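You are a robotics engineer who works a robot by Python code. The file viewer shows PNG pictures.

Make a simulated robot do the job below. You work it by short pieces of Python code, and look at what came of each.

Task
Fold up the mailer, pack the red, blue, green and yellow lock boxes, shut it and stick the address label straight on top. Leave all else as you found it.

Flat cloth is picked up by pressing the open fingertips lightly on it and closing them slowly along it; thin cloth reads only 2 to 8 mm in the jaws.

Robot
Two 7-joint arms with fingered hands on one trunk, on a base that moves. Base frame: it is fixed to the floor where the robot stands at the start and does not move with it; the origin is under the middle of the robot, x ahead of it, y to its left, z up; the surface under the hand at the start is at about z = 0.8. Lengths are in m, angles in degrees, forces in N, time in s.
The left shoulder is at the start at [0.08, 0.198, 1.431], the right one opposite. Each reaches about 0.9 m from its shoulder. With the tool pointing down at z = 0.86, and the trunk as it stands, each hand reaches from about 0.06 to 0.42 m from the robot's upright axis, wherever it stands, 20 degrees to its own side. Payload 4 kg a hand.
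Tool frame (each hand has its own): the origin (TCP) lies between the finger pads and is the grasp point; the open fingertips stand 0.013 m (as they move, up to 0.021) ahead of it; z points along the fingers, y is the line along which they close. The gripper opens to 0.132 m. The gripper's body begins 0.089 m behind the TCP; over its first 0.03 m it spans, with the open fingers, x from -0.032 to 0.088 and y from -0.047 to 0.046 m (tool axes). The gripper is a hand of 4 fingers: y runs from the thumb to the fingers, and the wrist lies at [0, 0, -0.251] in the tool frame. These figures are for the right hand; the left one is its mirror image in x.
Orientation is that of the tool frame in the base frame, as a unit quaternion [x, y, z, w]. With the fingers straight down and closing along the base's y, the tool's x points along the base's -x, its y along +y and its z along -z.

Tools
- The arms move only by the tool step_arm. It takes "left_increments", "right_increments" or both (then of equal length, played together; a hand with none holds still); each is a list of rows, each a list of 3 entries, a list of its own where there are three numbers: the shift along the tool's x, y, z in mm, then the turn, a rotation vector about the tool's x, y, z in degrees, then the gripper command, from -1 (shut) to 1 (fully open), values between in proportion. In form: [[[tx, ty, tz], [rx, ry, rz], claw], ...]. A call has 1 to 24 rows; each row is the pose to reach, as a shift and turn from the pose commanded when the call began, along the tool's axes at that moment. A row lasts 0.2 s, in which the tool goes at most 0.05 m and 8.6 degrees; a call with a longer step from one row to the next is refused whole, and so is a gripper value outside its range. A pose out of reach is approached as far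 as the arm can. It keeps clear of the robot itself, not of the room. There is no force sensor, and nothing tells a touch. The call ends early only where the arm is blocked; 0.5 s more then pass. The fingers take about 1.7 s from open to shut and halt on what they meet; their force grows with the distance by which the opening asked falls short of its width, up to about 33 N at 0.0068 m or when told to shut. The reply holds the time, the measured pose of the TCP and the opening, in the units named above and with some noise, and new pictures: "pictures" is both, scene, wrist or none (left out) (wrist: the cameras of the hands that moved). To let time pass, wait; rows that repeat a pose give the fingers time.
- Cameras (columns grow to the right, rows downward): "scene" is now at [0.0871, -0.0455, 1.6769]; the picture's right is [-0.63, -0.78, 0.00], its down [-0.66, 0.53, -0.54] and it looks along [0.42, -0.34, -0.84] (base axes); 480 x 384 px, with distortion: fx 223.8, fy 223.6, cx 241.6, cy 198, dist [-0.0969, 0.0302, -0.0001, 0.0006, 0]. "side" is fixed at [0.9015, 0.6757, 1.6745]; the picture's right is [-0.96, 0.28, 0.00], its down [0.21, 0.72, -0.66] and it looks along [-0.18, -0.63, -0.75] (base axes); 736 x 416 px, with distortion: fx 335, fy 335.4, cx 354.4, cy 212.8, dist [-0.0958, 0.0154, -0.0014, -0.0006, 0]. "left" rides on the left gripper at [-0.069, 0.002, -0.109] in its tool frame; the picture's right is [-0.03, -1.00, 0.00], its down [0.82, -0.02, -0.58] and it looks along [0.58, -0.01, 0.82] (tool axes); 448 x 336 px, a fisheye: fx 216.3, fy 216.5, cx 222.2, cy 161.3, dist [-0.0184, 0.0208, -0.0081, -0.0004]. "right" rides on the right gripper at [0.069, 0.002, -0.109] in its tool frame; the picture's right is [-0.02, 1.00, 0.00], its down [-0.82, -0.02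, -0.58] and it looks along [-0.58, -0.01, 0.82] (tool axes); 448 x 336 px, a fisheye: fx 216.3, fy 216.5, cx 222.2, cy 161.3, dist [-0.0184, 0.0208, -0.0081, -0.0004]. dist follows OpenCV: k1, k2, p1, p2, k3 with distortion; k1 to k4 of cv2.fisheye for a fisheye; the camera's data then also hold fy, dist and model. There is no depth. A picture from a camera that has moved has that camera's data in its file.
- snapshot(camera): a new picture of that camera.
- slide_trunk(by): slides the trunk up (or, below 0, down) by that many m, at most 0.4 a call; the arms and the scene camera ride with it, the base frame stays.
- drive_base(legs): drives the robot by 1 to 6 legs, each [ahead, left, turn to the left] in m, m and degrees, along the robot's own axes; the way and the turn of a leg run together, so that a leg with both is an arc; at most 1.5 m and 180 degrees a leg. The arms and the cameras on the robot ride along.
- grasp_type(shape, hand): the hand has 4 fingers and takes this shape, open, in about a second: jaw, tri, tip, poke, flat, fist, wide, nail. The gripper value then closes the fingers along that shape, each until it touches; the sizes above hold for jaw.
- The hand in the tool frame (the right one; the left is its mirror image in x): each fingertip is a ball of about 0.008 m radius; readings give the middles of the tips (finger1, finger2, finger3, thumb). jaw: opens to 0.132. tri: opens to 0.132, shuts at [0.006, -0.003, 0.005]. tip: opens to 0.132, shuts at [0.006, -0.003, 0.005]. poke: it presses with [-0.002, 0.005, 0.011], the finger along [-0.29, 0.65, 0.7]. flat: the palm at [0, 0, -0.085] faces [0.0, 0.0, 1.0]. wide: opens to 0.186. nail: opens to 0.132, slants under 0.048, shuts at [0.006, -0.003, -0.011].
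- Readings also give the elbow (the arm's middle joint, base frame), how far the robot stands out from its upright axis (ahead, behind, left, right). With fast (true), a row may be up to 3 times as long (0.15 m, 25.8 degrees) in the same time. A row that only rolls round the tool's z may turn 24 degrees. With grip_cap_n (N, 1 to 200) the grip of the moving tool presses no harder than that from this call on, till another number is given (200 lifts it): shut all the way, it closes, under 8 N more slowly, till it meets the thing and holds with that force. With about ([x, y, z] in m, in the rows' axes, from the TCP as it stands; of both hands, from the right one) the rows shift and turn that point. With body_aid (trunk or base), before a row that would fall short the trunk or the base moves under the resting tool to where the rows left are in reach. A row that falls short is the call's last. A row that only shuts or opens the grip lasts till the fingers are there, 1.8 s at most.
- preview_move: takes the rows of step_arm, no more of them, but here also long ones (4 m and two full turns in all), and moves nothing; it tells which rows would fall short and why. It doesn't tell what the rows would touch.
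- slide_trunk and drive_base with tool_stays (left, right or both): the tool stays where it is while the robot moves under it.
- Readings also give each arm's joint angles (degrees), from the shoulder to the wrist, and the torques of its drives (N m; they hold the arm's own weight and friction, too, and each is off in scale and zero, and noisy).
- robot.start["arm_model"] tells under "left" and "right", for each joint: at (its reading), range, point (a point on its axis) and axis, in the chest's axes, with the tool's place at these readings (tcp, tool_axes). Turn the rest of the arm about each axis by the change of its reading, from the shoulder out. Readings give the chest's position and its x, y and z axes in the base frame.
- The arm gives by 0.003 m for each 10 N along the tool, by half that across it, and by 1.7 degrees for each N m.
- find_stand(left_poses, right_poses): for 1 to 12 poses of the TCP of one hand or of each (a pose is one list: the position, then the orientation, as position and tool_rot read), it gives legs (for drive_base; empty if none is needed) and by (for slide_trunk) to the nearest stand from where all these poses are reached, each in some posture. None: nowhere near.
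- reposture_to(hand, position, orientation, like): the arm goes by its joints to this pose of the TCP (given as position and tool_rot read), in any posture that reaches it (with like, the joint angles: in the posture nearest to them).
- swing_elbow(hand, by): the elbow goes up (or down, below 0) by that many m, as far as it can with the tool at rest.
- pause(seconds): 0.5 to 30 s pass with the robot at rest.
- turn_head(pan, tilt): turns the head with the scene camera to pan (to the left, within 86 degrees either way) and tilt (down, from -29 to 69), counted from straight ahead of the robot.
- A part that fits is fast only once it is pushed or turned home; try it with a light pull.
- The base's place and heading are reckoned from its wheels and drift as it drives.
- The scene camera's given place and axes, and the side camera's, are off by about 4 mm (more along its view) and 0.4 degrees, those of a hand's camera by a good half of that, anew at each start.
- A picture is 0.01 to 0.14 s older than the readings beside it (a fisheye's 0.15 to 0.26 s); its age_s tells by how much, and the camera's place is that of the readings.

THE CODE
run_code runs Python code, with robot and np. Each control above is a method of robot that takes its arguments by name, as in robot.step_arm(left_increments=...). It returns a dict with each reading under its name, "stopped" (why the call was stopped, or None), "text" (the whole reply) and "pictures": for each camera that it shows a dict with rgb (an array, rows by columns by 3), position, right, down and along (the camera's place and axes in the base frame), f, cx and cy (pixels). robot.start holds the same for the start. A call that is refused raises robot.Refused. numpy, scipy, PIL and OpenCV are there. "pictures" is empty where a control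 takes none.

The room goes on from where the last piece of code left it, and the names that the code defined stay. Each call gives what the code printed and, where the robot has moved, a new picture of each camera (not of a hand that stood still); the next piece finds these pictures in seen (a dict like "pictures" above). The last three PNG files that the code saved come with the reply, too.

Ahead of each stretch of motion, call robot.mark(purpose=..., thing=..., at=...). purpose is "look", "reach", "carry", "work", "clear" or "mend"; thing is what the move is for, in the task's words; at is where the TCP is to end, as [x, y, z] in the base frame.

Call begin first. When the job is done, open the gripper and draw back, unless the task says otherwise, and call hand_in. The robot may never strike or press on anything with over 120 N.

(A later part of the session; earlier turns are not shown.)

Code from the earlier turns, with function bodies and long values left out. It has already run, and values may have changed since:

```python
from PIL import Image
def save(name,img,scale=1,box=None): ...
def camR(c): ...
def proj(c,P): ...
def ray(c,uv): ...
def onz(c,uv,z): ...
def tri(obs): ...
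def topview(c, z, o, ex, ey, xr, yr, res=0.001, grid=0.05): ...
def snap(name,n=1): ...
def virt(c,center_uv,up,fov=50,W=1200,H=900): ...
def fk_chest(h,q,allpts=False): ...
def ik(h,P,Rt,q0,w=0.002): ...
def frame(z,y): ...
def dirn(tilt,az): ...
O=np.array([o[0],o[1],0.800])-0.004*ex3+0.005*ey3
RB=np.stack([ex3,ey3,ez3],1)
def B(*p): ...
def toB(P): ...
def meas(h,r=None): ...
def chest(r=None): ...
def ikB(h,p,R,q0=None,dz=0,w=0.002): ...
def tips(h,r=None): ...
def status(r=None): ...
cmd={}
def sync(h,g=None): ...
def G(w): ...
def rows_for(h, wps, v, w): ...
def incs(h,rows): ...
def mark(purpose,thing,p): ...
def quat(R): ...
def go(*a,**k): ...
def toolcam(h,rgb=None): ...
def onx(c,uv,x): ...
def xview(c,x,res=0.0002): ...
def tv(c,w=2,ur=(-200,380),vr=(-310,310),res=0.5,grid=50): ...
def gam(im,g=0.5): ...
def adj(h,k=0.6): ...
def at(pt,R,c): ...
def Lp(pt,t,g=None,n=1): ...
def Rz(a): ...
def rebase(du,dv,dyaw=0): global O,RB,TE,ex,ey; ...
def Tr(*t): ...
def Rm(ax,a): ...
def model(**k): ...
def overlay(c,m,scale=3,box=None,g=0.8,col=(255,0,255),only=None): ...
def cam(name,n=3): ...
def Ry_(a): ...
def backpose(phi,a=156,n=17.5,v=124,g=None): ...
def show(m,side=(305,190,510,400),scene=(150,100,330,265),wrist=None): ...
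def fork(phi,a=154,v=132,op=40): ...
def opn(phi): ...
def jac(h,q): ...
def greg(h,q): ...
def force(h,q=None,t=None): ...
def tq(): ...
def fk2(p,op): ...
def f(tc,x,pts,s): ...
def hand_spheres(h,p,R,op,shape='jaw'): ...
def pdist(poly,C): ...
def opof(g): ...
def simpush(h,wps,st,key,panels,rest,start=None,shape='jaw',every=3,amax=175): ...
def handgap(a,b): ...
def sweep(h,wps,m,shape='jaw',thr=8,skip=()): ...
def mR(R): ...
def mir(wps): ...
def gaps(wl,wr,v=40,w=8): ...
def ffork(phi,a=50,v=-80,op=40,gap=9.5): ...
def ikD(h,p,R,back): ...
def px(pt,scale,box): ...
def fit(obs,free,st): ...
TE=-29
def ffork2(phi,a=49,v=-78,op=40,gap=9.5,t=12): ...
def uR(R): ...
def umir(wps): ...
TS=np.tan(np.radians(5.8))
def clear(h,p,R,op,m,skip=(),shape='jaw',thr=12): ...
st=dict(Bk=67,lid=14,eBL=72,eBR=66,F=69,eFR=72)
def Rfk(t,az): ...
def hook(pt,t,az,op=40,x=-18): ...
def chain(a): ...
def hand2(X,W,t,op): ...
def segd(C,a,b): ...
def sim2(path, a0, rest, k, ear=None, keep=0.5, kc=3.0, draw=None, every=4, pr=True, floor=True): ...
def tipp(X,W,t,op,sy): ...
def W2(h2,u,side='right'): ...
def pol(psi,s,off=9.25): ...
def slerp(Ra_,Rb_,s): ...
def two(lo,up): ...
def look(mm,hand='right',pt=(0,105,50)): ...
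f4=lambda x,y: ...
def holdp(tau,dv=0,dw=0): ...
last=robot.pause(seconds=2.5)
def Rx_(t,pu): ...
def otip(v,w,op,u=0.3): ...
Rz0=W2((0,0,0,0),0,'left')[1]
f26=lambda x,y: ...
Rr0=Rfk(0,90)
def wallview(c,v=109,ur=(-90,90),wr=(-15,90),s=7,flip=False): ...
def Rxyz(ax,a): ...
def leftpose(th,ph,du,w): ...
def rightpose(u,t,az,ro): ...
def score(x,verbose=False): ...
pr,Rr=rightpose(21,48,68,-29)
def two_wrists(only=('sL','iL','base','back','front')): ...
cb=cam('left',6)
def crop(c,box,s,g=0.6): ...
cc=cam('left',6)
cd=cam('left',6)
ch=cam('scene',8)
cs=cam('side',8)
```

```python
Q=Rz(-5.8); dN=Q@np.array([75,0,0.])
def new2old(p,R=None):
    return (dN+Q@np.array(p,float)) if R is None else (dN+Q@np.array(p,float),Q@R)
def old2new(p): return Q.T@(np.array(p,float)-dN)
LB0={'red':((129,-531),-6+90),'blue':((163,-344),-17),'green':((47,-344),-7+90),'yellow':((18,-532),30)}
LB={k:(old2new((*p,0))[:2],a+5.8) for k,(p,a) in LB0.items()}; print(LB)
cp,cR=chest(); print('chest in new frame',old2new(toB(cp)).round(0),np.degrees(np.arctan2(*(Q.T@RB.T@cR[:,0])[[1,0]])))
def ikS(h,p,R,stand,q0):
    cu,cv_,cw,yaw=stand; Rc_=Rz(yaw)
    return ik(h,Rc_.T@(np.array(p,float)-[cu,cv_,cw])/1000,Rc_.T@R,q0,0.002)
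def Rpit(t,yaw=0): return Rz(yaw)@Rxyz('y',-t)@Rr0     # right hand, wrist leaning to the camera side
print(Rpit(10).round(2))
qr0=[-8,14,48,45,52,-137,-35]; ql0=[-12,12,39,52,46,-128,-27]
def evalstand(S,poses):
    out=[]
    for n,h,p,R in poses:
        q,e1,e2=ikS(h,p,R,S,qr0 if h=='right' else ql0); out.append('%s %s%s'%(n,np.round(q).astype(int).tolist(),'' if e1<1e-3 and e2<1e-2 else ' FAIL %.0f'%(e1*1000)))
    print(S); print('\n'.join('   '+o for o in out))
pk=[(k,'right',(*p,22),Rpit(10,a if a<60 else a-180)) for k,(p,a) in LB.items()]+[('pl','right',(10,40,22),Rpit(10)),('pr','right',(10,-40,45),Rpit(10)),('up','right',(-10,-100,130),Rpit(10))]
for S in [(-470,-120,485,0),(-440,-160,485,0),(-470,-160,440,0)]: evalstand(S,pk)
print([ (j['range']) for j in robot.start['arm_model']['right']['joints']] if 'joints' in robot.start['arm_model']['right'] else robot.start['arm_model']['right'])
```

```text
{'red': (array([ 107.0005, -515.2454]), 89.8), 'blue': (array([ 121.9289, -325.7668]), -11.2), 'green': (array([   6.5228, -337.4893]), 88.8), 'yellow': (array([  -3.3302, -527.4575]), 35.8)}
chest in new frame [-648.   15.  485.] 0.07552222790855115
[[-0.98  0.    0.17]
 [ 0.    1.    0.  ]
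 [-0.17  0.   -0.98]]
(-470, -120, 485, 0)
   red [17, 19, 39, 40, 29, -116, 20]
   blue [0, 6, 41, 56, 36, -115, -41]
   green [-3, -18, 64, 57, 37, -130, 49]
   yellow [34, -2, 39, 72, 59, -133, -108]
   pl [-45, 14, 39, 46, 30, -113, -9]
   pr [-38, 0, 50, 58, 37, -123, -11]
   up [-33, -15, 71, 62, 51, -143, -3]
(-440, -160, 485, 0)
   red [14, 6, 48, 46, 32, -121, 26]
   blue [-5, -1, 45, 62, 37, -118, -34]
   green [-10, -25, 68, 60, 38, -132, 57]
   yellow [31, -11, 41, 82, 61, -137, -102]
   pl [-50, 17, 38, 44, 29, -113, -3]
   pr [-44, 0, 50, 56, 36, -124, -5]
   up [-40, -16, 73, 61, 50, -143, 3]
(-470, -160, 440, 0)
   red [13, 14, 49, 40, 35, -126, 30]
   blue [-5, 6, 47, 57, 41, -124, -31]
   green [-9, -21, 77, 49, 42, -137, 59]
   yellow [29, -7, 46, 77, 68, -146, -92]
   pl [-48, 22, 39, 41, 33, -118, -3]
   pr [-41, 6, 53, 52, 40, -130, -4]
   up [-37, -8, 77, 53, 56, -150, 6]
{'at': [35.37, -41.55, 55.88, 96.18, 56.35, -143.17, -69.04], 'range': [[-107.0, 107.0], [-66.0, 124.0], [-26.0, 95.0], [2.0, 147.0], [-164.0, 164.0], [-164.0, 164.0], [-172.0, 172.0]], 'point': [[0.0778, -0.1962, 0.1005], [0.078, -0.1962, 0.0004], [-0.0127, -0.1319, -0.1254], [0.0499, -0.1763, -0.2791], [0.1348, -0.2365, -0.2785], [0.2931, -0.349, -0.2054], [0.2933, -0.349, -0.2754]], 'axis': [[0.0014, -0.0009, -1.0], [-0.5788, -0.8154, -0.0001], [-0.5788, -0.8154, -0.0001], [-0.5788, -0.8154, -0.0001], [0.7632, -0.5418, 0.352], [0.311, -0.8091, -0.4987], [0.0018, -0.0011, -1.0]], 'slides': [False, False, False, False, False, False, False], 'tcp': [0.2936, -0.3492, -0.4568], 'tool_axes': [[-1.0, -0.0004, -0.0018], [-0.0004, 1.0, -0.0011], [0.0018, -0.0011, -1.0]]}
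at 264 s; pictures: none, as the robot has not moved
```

```python
def LN(th): t=np.radians(th); return np.array([-np.cos(t),0,np.sin(t)]),np.array([-np.sin(t),0,-np.cos(t)])
def hinge(Bk): b=np.radians(Bk); return np.array([74.5+68.5*np.cos(b),0,1.5+68.5*np.sin(b)])
def Rzx(z,x): z=z/np.linalg.norm(z); x=x-z*(x@z); x/=np.linalg.norm(x); return np.c_[x,np.cross(z,x),z]
def tuckpose(tau,th=84,Bk=85,a=33,vv=-72,be=25,back=0):
    L,N=LN(th); t=np.radians(tau); A=np.cos(t)*L+np.sin(t)*N; b=np.radians(be); V=np.array([0,1.,0])
    z=np.cos(b)*V-np.sin(b)*A; R=Rzx(z,A)
    return hinge(Bk)+145*L+a*A+vv*V-(5+back)*z,R
def flappose(h,phi,th=84,Bk=85,s=92,d=33,be=38,back=0):
    sg=1 if h=='left' else -1
    L,N=LN(th); f=np.radians(phi); V=np.array([0,sg*1.,0]); D=np.cos(f)*V+np.sin(f)*N; b=np.radians(be)
    z=-np.cos(b)*L-np.sin(b)*D; cdir=np.sin(b)*L-np.cos(b)*D; R=Rzx(z,cdir if h=='right' else -cdir)
    return hinge(Bk)+s*L+104*V+d*D-(5+back)*z,R
def chain(S,h,poses,q0):
    q=q0; out=[]; prev=None
    for n,p,R in poses:
        if prev is not None:
            for s_ in (0.25,0.5,0.75): q=ikS(h,prev[0]+(p-prev[0])*s_,slerp(prev[1],R,s_),S,q)[0]
        q,e1,e2=ikS(h,p,R,S,q); prev=(np.array(p,float),R)
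        out.append('%s %s%s'%(n,np.round(q).astype(int).tolist(),'' if e1<1e-3 and e2<1e-2 else ' FAIL %.0f'%(e1*1000)))
    print(S,h); print('\n'.join('   '+o for o in out))
def lidposes(h):
    P=[('start',np.array([0,-40. if h=='right' else 110,150]),Rpit(10) if h=='right' else Rz0)]
    if h=='right': P+=[('tuck%d'%t,*tuckpose(t)) for t in (0,55,110,55)]
    P+=[('flap%d'%f,*flappose(h,f)) for f in (0,45,95)]+[('low%d'%t,*flappose(h,95,t,90)) for t in (60,40)]
    return P
for S in [(-470,-100,485,0),(-520,-60,485,0)]:
    chain(S,'right',lidposes('right'),qr0); chain(S,'left',lidposes('left'),ql0)
```

```text
(-470, -100, 485, 0) right
   start [-36, -7, 72, 53, 50, -144, 0]
   tuck0 [1, -12, 89, 26, 104, -115, 44]
   tuck55 [1, -39, 79, 63, 98, -87, -20]
   tuck110 [1, -27, 52, 63, 126, -82, -97]
   tuck55 [1, -40, 80, 62, 99, -87, -21]
   flap0 [0, -12, 91, 25, 78, -118, 45]
   flap45 [-11, -51, 95, 65, 45, -85, 79]
   flap95 [-40, -46, 93, 61, -3, -90, 160]
   low60 [-53, -6, -12, 130, -31, -84, 172] FAIL 92
   low40 [-51, -15, -12, 126, -51, -59, 172] FAIL 22150
(-470, -100, 485, 0) left
   start [2, -23, 91, 49, 68, -157, -24]
   flap0 [24, 3, 89, 5, 88, -134, 32]
   flap45 [25, -44, 95, 57, 71, -106, 58]
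   flap95 [-3, -65, 91, 83, 16, -77, 120]
   low60 [-4, -66, 54, 105, -8, -31, 117]
   low40 [-1, -32, -12, 129, -76, -3, 172] FAIL 5554
(-520, -60, 485, 0) right
   start [-28, 0, 66, 52, 50, -142, -8]
   tuck0 [6, 6, 79, 14, 106, -119, 41]
   tuck55 [7, -26, 77, 50, 103, -93, -21]
   tuck110 [7, -16, 52, 50, 129, -90, -94]
   tuck55 [7, -26, 78, 49, 103, -93, -22]
   flap0 [4, 6, 80, 15, 79, -119, 40]
   flap45 [-3, -38, 95, 51, 51, -87, 72]
   flap95 [-29, -41, 94, 55, 0, -83, 149]
   low60 [-40, -54, 75, 73, -40, -58, 171]
   low40 [-39, -13, -12, 122, -56, -47, 172] FAIL 13201
(-520, -60, 485, 0) left
   start [-4, -7, 80, 42, 65, -154, -21]
   flap0 [18, 14, 76, 8, 84, -128, 33]
   flap45 [16, -35, 95, 46, 64, -98, 60]
   flap95 [-10, -53, 95, 66, 11, -77, 127]
   low60 [-14, -63, 70, 87, -24, -36, 138]
   low40 [-14, -22, -12, 124, -68, -19, 172] FAIL 4956
at 264 s; pictures: none, as the robot has not moved
```

```python
def flappose(h,phi,th=84,Bk=85,s=92,d=33,be=32,back=0):
    sg=1 if h=='left' else -1
    L,N=LN(th); f=np.radians(phi); V=np.array([0,sg*1.,0]); D=np.cos(f)*V+np.sin(f)*N; b=np.radians(be)
    z=-np.cos(b)*L-np.sin(b)*D; cdir=-(np.sin(b)*L-np.cos(b)*D); R=Rzx(z,cdir if h=='right' else -cdir)
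    return hinge(Bk)+s*L+104*V+d*D-(5+back)*z,R
def lidposes(h):
    P=[('start',np.array([0,-40. if h=='right' else 110,150]),Rpit(10) if h=='right' else Rz0)]
    if h=='right': P+=[('tuck%d'%t,*tuckpose(t)) for t in (0,55,110)]
    P+=[('flap%d'%f,*flappose(h,f)) for f in (0,45,95)]+[('low%d'%t,*flappose(h,95,t,90)) for t in (60,40)]
    return P
for S in [(-480,-100,485,0),(-520,0,485,0),(-500,0,560,0)]:
    chain(S,'right',lidposes('right'),qr0); chain(S,'left',lidposes('left'),ql0)
TEo,TSo=TE,TS
for be in (25,32,40):
  for tk in (40,55):
    for phi,th,Bk in ((0,84,85),(45,84,85),(95,84,87),(95,60,90),(95,40,90)):
        mm=model(**{**st,'Bk':Bk,'lid':180-th-Bk,'tuck':tk,'fL':phi,'fR':phi})
        print(be,tk,phi,th,clear('right',*flappose('right',phi,th,Bk,be=be),3,mm,skip=('fR',),thr=12))
```

```text
(-480, -100, 485, 0) right
   start [-36, -4, 70, 52, 50, -143, -1]
   tuck0 [1, -8, 87, 24, 104, -115, 44]
   tuck55 [1, -37, 78, 62, 98, -87, -20]
   tuck110 [1, -25, 51, 62, 126, -82, -97]
   flap0 [-3, 2, 55, 62, 87, -139, -111]
   flap45 [-12, -20, 56, 90, 53, -113, -81]
   flap95 [-36, -18, 56, 87, 14, -115, -19]
   low60 [-50, -32, 41, 101, -24, -83, -11]
   low40 [-58, -30, 27, 95, -60, -72, 18]
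(-480, -100, 485, 0) left
   start [2, -20, 89, 47, 68, -157, -24]
   flap0 [21, 9, 56, 51, 109, -162, -114]
   flap45 [21, -16, 54, 88, 79, -130, -96]
   flap95 [-2, -27, 51, 105, 32, -111, -48]
   low60 [-3, -43, 28, 124, 7, -55, -65]
   low40 [-4, -36, -1, 124, -51, -9, -29]
(-520, 0, 485, 0) right
   start [-21, -7, 69, 58, 53, -144, -13]
   tuck0 [12, 10, 81, 5, 111, -126, 40]
   tuck55 [16, -25, 83, 40, 110, -103, -22]
   tuck110 [16, -15, 57, 41, 133, -102, -90]
   flap0 [9, 13, 50, 52, 92, -144, -120]
   flap45 [4, -13, 55, 82, 64, -118, -92]
   flap95 [-18, -20, 56, 90, 21, -109, -36]
   low60 [-26, -36, 38, 109, -14, -66, -36]
   low40 [-32, -33, 17, 107, -64, -41, 2]
(-520, 0, 485, 0) left
   start [-11, -5, 79, 40, 64, -153, -15]
   flap0 [9, 15, 46, 56, 94, -146, -116]
   flap45 [4, -10, 49, 87, 65, -120, -90]
   flap95 [-19, -16, 49, 94, 22, -112, -35]
   low60 [-27, -32, 32, 112, -13, -67, -35]
   low40 [-33, -31, 13, 109, -64, -42, 2]
(-500, 0, 560, 0) right
   start [-22, -10, 56, 68, 45, -133, -20]
   tuck0 [13, 2, 71, 19, 109, -125, 35]
   tuck55 [17, -23, 65, 50, 110, -102, -28]
   tuck110 [17, -9, 39, 44, 135, -105, -97]
   flap0 [9, 9, 39, 61, 84, -135, -130]
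   flap45 [4, -16, 42, 89, 58, -106, -102]
   flap95 [-19, -22, 42, 95, 15, -97, -38]
   low60 [-29, -34, 25, 106, -25, -55, -27]
   low40 [-35, -27, 6, 99, -82, -44, 25]
(-500, 0, 560, 0) left
   start [-12, -8, 61, 58, 58, -146, -20]
   flap0 [9, 11, 34, 65, 86, -136, -128]
   flap45 [4, -13, 37, 93, 58, -108, -100]
   flap95 [-20, -19, 37, 99, 15, -98, -37]
   low60 [-29, -32, 21, 109, -24, -56, -27]
   low40 [-36, -26, 3, 100, -81, -44, 25]
25 40 0 84 {'lid': (10, 'f-1+1_0')}
25 40 45 84 {'lid': (10, 'f-1+1_0')}
25 40 95 84 {'lid': (7, 'f-1+1_0'), 'tuck': (4, 'f-1+1_2')}
25 40 95 60 {'lid': (7, 'f-1+1_0'), 'tuck': (4, 'f-1+1_2')}
25 40 95 40 {'eFR': (12, 'f+1-1_0'), 'lid': (7, 'f-1+1_0'), 'tuck': (4, 'f-1+1_2'), 'sR': (8, 'f+1-1_0'), 'iR': (7, 'f+1-1_0')}
25 55 0 84 {'lid': (10, 'f-1+1_0')}
25 55 45 84 {'lid': (10, 'f-1+1_0'), 'tuck': (10, 'f-1+1_2')}
25 55 95 84 {'lid': (7, 'f-1+1_0'), 'tuck': (-11, 'f-1+1_2')}
25 55 95 60 {'lid': (7, 'f-1+1_0'), 'tuck': (-11, 'f-1+1_2')}
25 55 95 40 {'eFR': (12, 'f+1-1_0'), 'lid': (7, 'f-1+1_0'), 'tuck': (-11, 'f-1+1_2'), 'sR': (8, 'f+1-1_0'), 'iR': (7, 'f+1-1_0')}
32 40 0 84 {'lid': (11, 'f-1+1_0')}
32 40 45 84 {'lid': (11, 'f-1+1_0')}
32 40 95 84 {'lid': (8, 'f-1+1_0')}
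32 40 95 60 {'lid': (8, 'f-1+1_0')}
32 40 95 40 {'eFR': (11, 'f+1-1_0'), 'lid': (8, 'f-1+1_0'), 'sR': (6, 'f+1-1_0'), 'iR': (6, 'f+1-1_0')}
32 55 0 84 {'lid': (11, 'f-1+1_0')}
32 55 45 84 {'lid': (11, 'f-1+1_0')}
32 55 95 84 {'lid': (8, 'f-1+1_0'), 'tuck': (-3, 'f-1+1_2')}
32 55 95 60 {'lid': (8, 'f-1+1_0'), 'tuck': (-3, 'f-1+1_2')}
32 55 95 40 {'eFR': (11, 'f+1-1_0'), 'lid': (8, 'f-1+1_0'), 'tuck': (-3, 'f-1+1_2'), 'sR': (6, 'f+1-1_0'), 'iR': (6, 'f+1-1_0')}
40 40 0 84 {}
40 40 45 84 {}
40 40 95 84 {'lid': (9, 'f-1+1_0')}
40 40 95 60 {'lid': (9, 'f-1+1_0')}
40 40 95 40 {'front': (8, 'f+1+1_2'), 'eFR': (10, 'f+1-1_0'), 'lid': (9, 'f-1+1_0'), 'sR': (5, 'f+1-1_0'), 'iR': (6, 'f+1-1_0')}
40 55 0 84 {}
40 55 45 84 {}
40 55 95 84 {'lid': (9, 'f-1+1_0'), 'tuck': (9, 'f-1+1_2')}
40 55 95 60 {'lid': (9, 'f-1+1_0'), 'tuck': (9, 'f-1+1_2')}
40 55 95 40 {'front': (8, 'f+1+1_2'), 'eFR': (10, 'f+1-1_0'), 'lid': (9, 'f-1+1_0'), 'tuck': (9, 'f-1+1_2'), 'sR': (5, 'f+1-1_0'), 'iR': (6, 'f+1-1_0')}
at 264 s; pictures: none, as the robot has not moved
```

```python
m=model(**st)
pR,RR=new2old((-78,-345,135),Rpit(10,-90))
wr=[((15,55,135),Rr,-1),((-20,-120,150),slerp(Rr,RR,0.45),G(25)),(pR,RR,G(62))]
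sweep('right',wr,m,thr=8,skip=('iL','sL'))
pl0,Rl0=cmd['left'][0]+[1,1,0],cmd['left'][1]
wl=[(dN*s+Rz(-5.8*s)@pl0,Rz(-5.8*s)@Rl0,-1) for s in (0.12,0.5,0.88,1)]
go(right=wr,preview=True); go(left=wl,preview=True)
```

```text
17 rows; every row is in reach
right fingertips at the last pose, as now bent (base frame): [[0.45, -0.032, 0.928], [0.426, -0.061, 0.936], [0.418, -0.06, 0.931], [0.442, -0.029, 0.931]]
4 rows; every row is in reach
left fingertips at the last pose, as now bent (base frame): [[0.609, 0.361, 0.815], [0.639, 0.353, 0.834], [0.651, 0.395, 0.832], [0.621, 0.403, 0.814]]
at 264 s; pictures: scene, side
```

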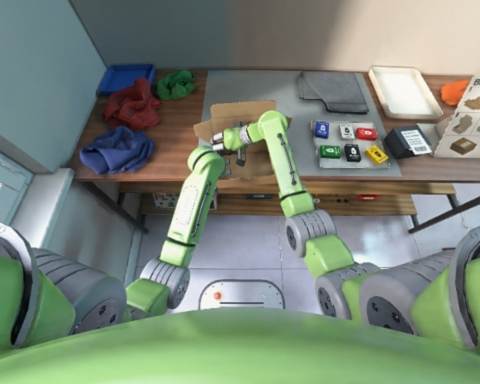

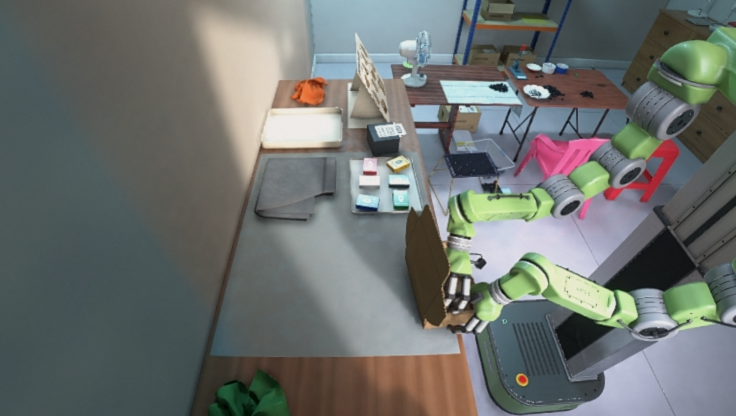

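```python
mark('clear','mailer left wall',pR)
go(right=wr,left=[(pl0,Rl0,G(28),6),(pl0,Rl0,-1,2)],v=40,w=8,grip_cap_n=5)
print(tips('left').round(1))
mark('carry','mailer (slide it fully onto the table)',wl[-1][0])
go(left=wl,v=12,w=4)
print(tips('left').round(1),force('left'))
rebase(dN[0],dN[1],-5.8); TE=-110.; TS=0.
show(model(**st),side=(380,180,530,345),scene=(185,70,315,200))
```

```text
left cmd [ -4.1 113.8  28.5] err [ 0.4 -1.1  0.7] [-0.1  0.2 -0.1] w 0.0061 q [-16.5, -12.9, 36.8, 84.7, 19.0, -94.8, -39.5]
right cmd [ -37.8 -342.9  135. ] err [-0.5  0.   0.2] [ 0.1 -0.1  0.1] w 0.0615 q [13.6, 11.0, 63.4, 36.4, 42.4, -138.1, 35.7]
[[-16.8 101.3  16.5]
 [ 14.1 102.1  34.4]
 [ 14.7 123.6  32.9]
 [-16.6 121.8  15.3]]
left cmd [ 82.  106.   28.5] err [ 1.6  0.2 -0.5] [ 0.3  0.3 -0.1] w 0.0062 q [-11.7, 4.5, 31.5, 68.7, 21.5, -88.3, -52.1]
[[ 69.5  96.3  15.3]
 [100.3  93.9  33.1]
 [103.1 115.2  31.7]
 [ 71.8 116.6  14.1]] (array([ 0.8,  0.5, -0.8]), array([-0.11,  0.16, -0.16]))
at 271 s; pictures: scene, right, left, side, a.png, b.png
```

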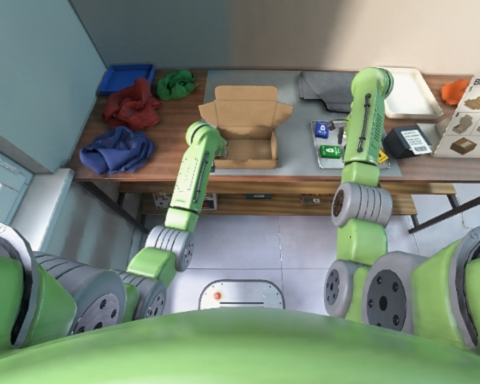

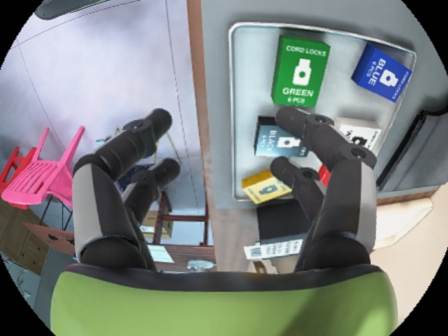

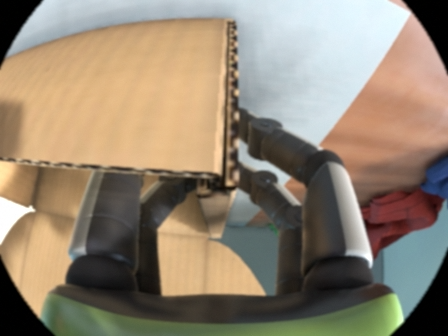

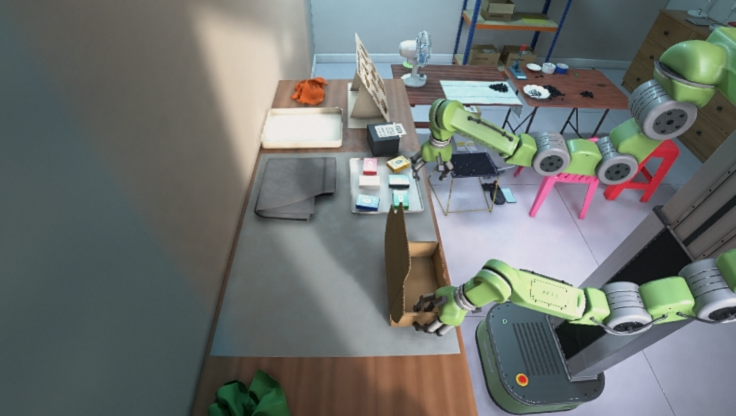

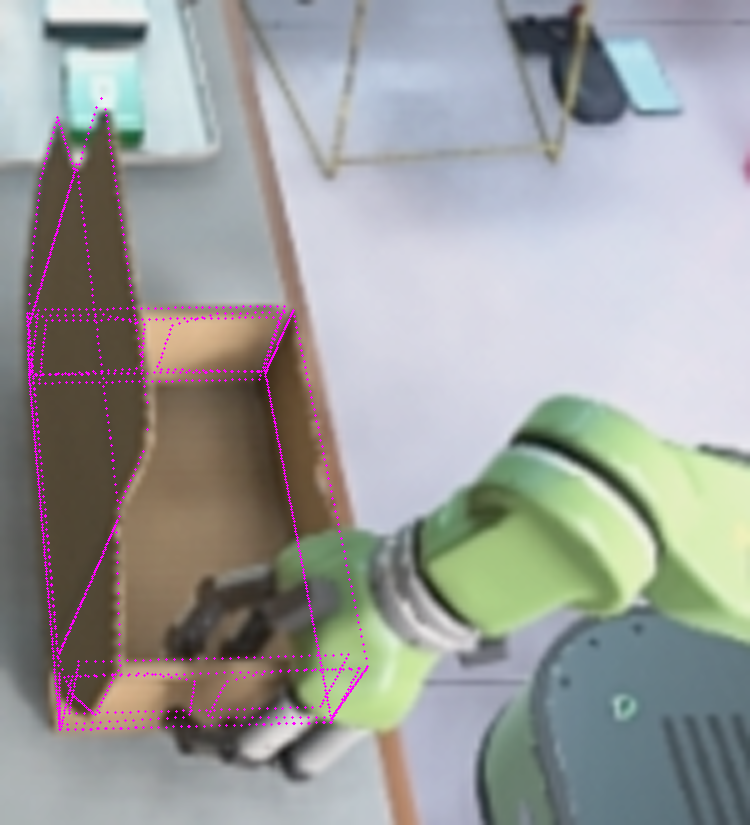

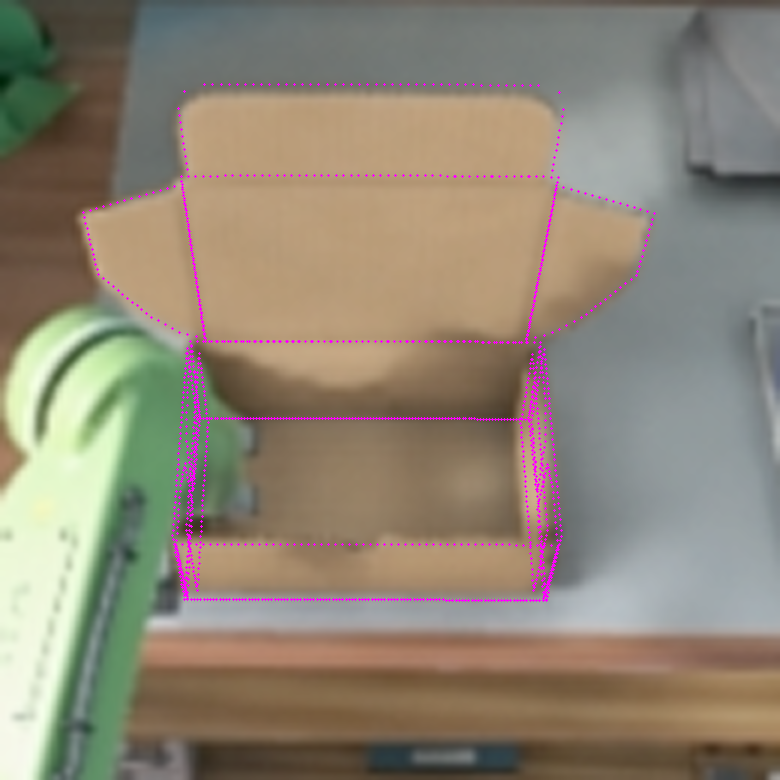

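```python
pl,Rl=cmd['left'][0].copy(),cmd['left'][1].copy()
park=np.array([-10,190,150.])
wl=[(pl,Rl,G(26),2),(pl+[-6,0,80],Rl,G(26)),(park,Rz(-25)@Rl,G(30))]
sweep('left',wl,model(**st),thr=6,skip=('iL','sL','eFL','eBL','base'))
mark('clear','mailer',park)
go(left=wl,v=35,w=8)
preS=cam('scene',8); preR=cam('right',8); preD=cam('side',8); preL=cam('left',6)
Image.fromarray(tv(preR,26,ur=(-90,200),vr=(-600,-250),res=0.3,grid=25)).save('a.png')
Image.fromarray(overlay(preL,model(**st),3,g=0.7)).save('b.png')
cp,cR=chest(); print(toB(cp), last['robot x, y, heading'], toB(np.r_[last['robot x, y, heading'][:2],0.8]))
```

```text
left cmd [-10. 190. 150.] err [-0.1  1.9 -2.4] [-0.2 -0.1 -0.1] w 0.0275 q [5.5, 4.8, 45.3, 71.3, 55.7, -115.8, -76.2]
[-645.3499   14.5453  484.9   ] [-0.0238, 0.4541, -15.5] [-651.0599   14.953     0.    ]
at 274 s; pictures: scene, left, side, a.png, b.png
```

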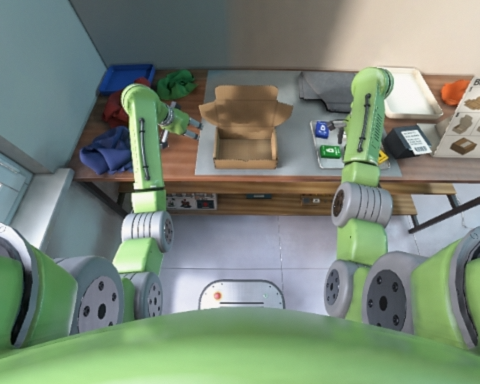

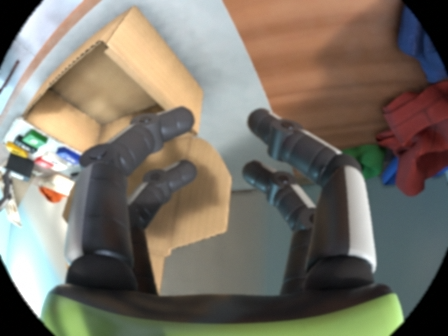

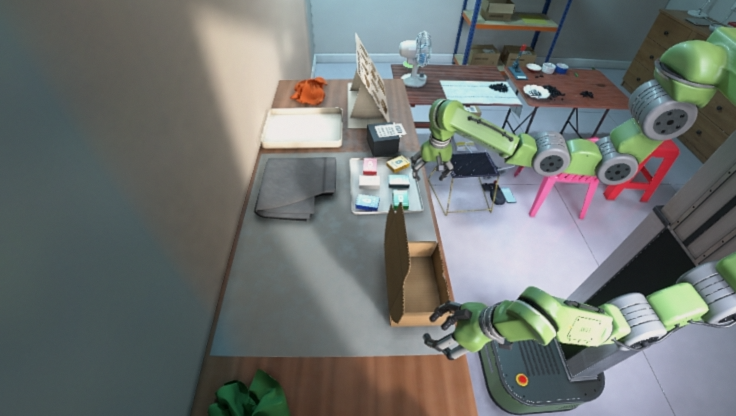

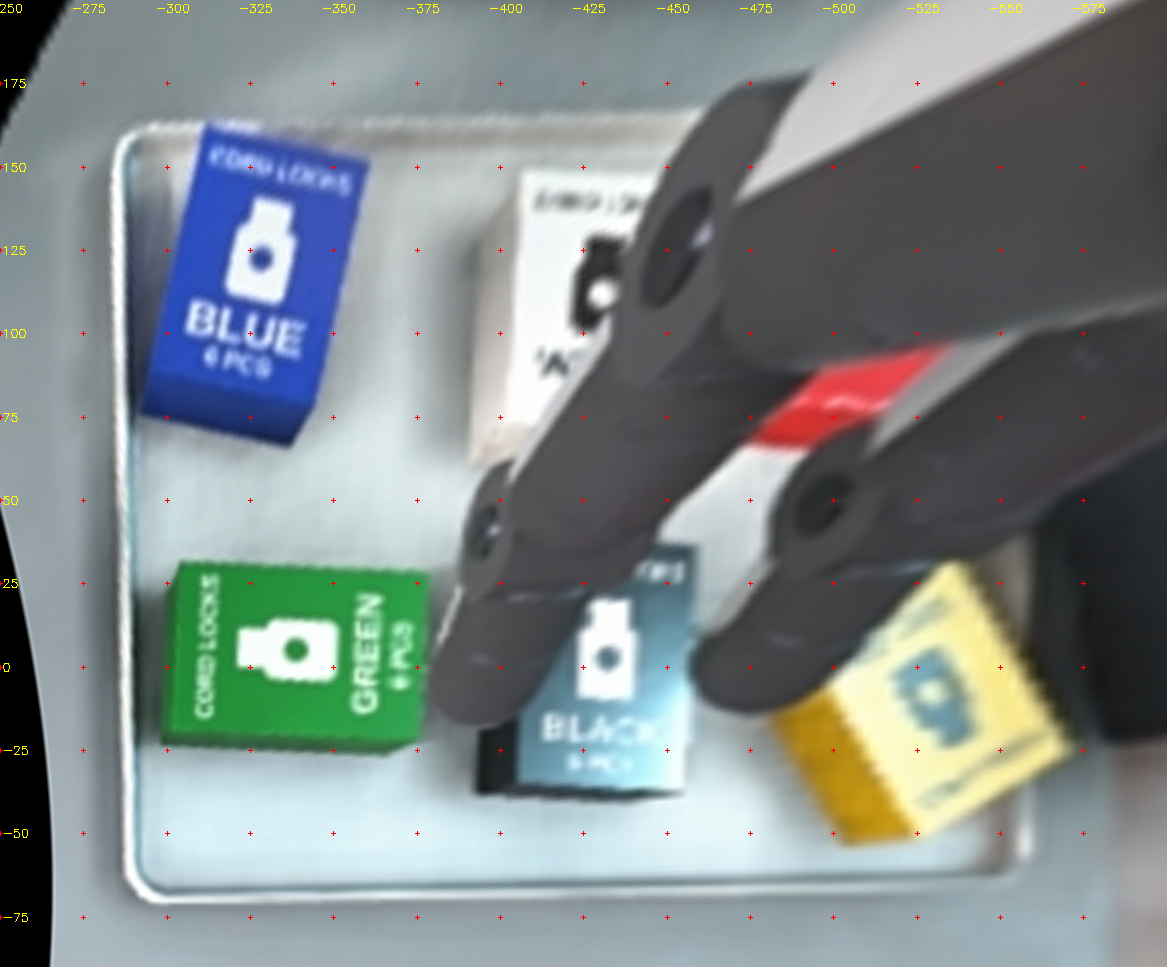

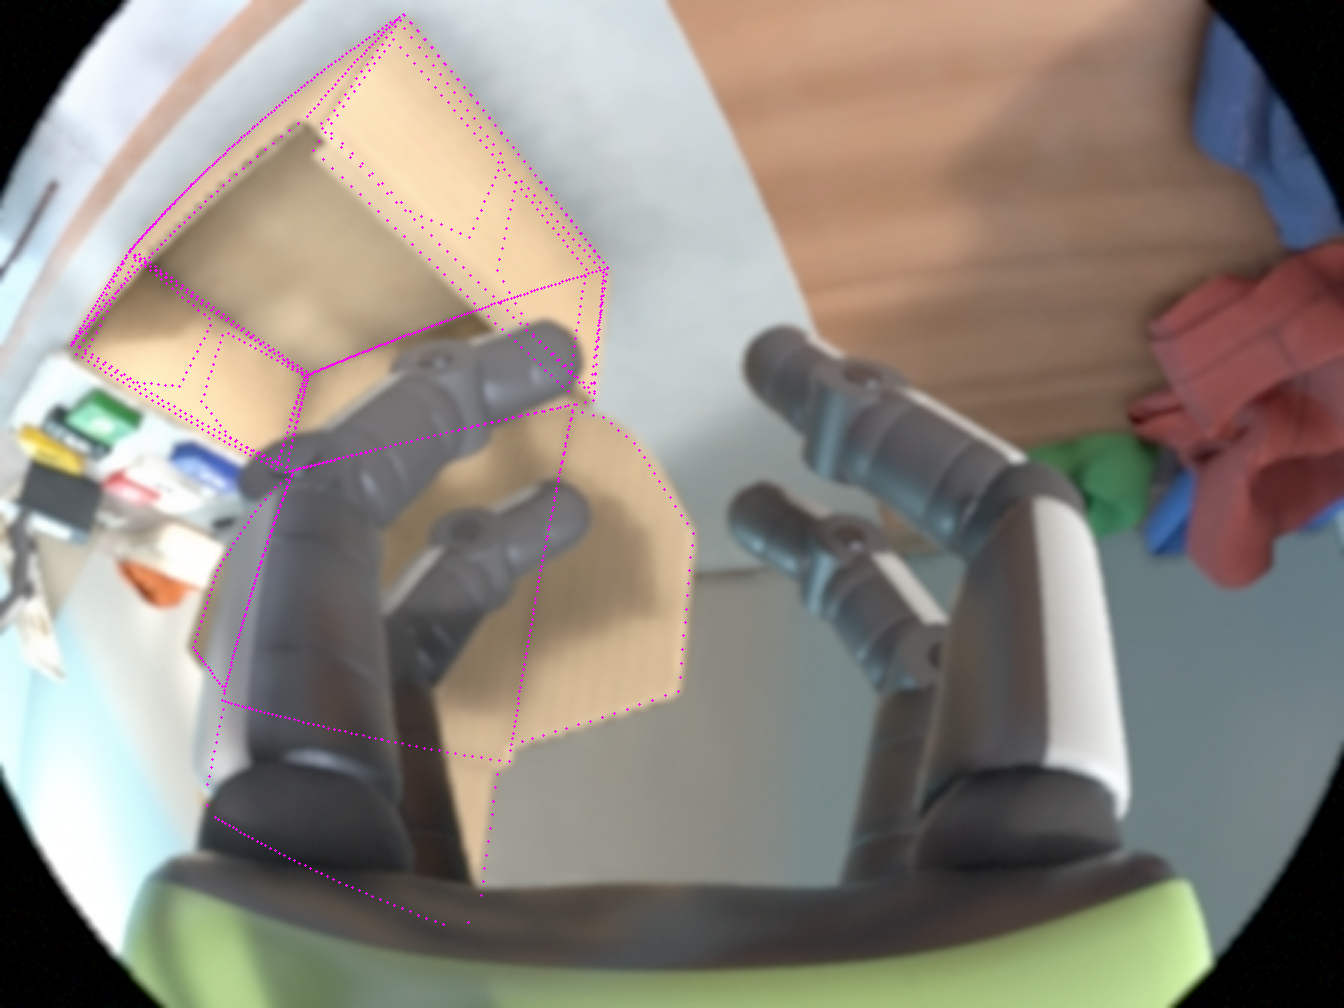

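```python
mark('reach','red lock box',(98,-465,135))
last=robot.drive_base(legs=[[0.176,-0.13,0]],tool_stays='left'); print(last['stopped'])
sync('left'); sync('right'); status()
cp,cR=chest(); print(toB(cp))
c=cam('right',8); r1=c
Image.fromarray(tv(c,26,ur=(-90,200),vr=(-620,-270),res=0.3,grid=25)).save('a.png')
Image.fromarray(overlay(cam('scene',6),model(**st),3)).save('b.png')
Image.fromarray(overlay(cam('left',6),model(**st),3,g=0.7)).save('c.png')
```

```text
None
t 278.9 stopped None chest z 1.285
left p [ -8.7 190.9 149.1] z [ 0.456 -0.248 -0.855] y [-0.424 -0.905  0.036] w 0.0275 jaw q [32.6, -26.5, 60.9, 91.2, 80.0, -136.7, -82.5] tq [-0.52, 7.44, 11.6, 6.35, 0.24, 0.38, 0.13]
right p [  98.6 -472.8  134.2] z [ 0.001 -0.173 -0.985] y [1.    0.001 0.   ] w 0.0615 jaw q [13.6, 10.9, 63.4, 36.4, 42.4, -138.0, 35.6] tq [-0.31, 14.55, 12.75, 6.14, -0.26, -0.04, 0.04]
[-470.6885 -113.8157  485.    ]
at 279 s; pictures: scene, right, side, a.png, b.png, c.png
```

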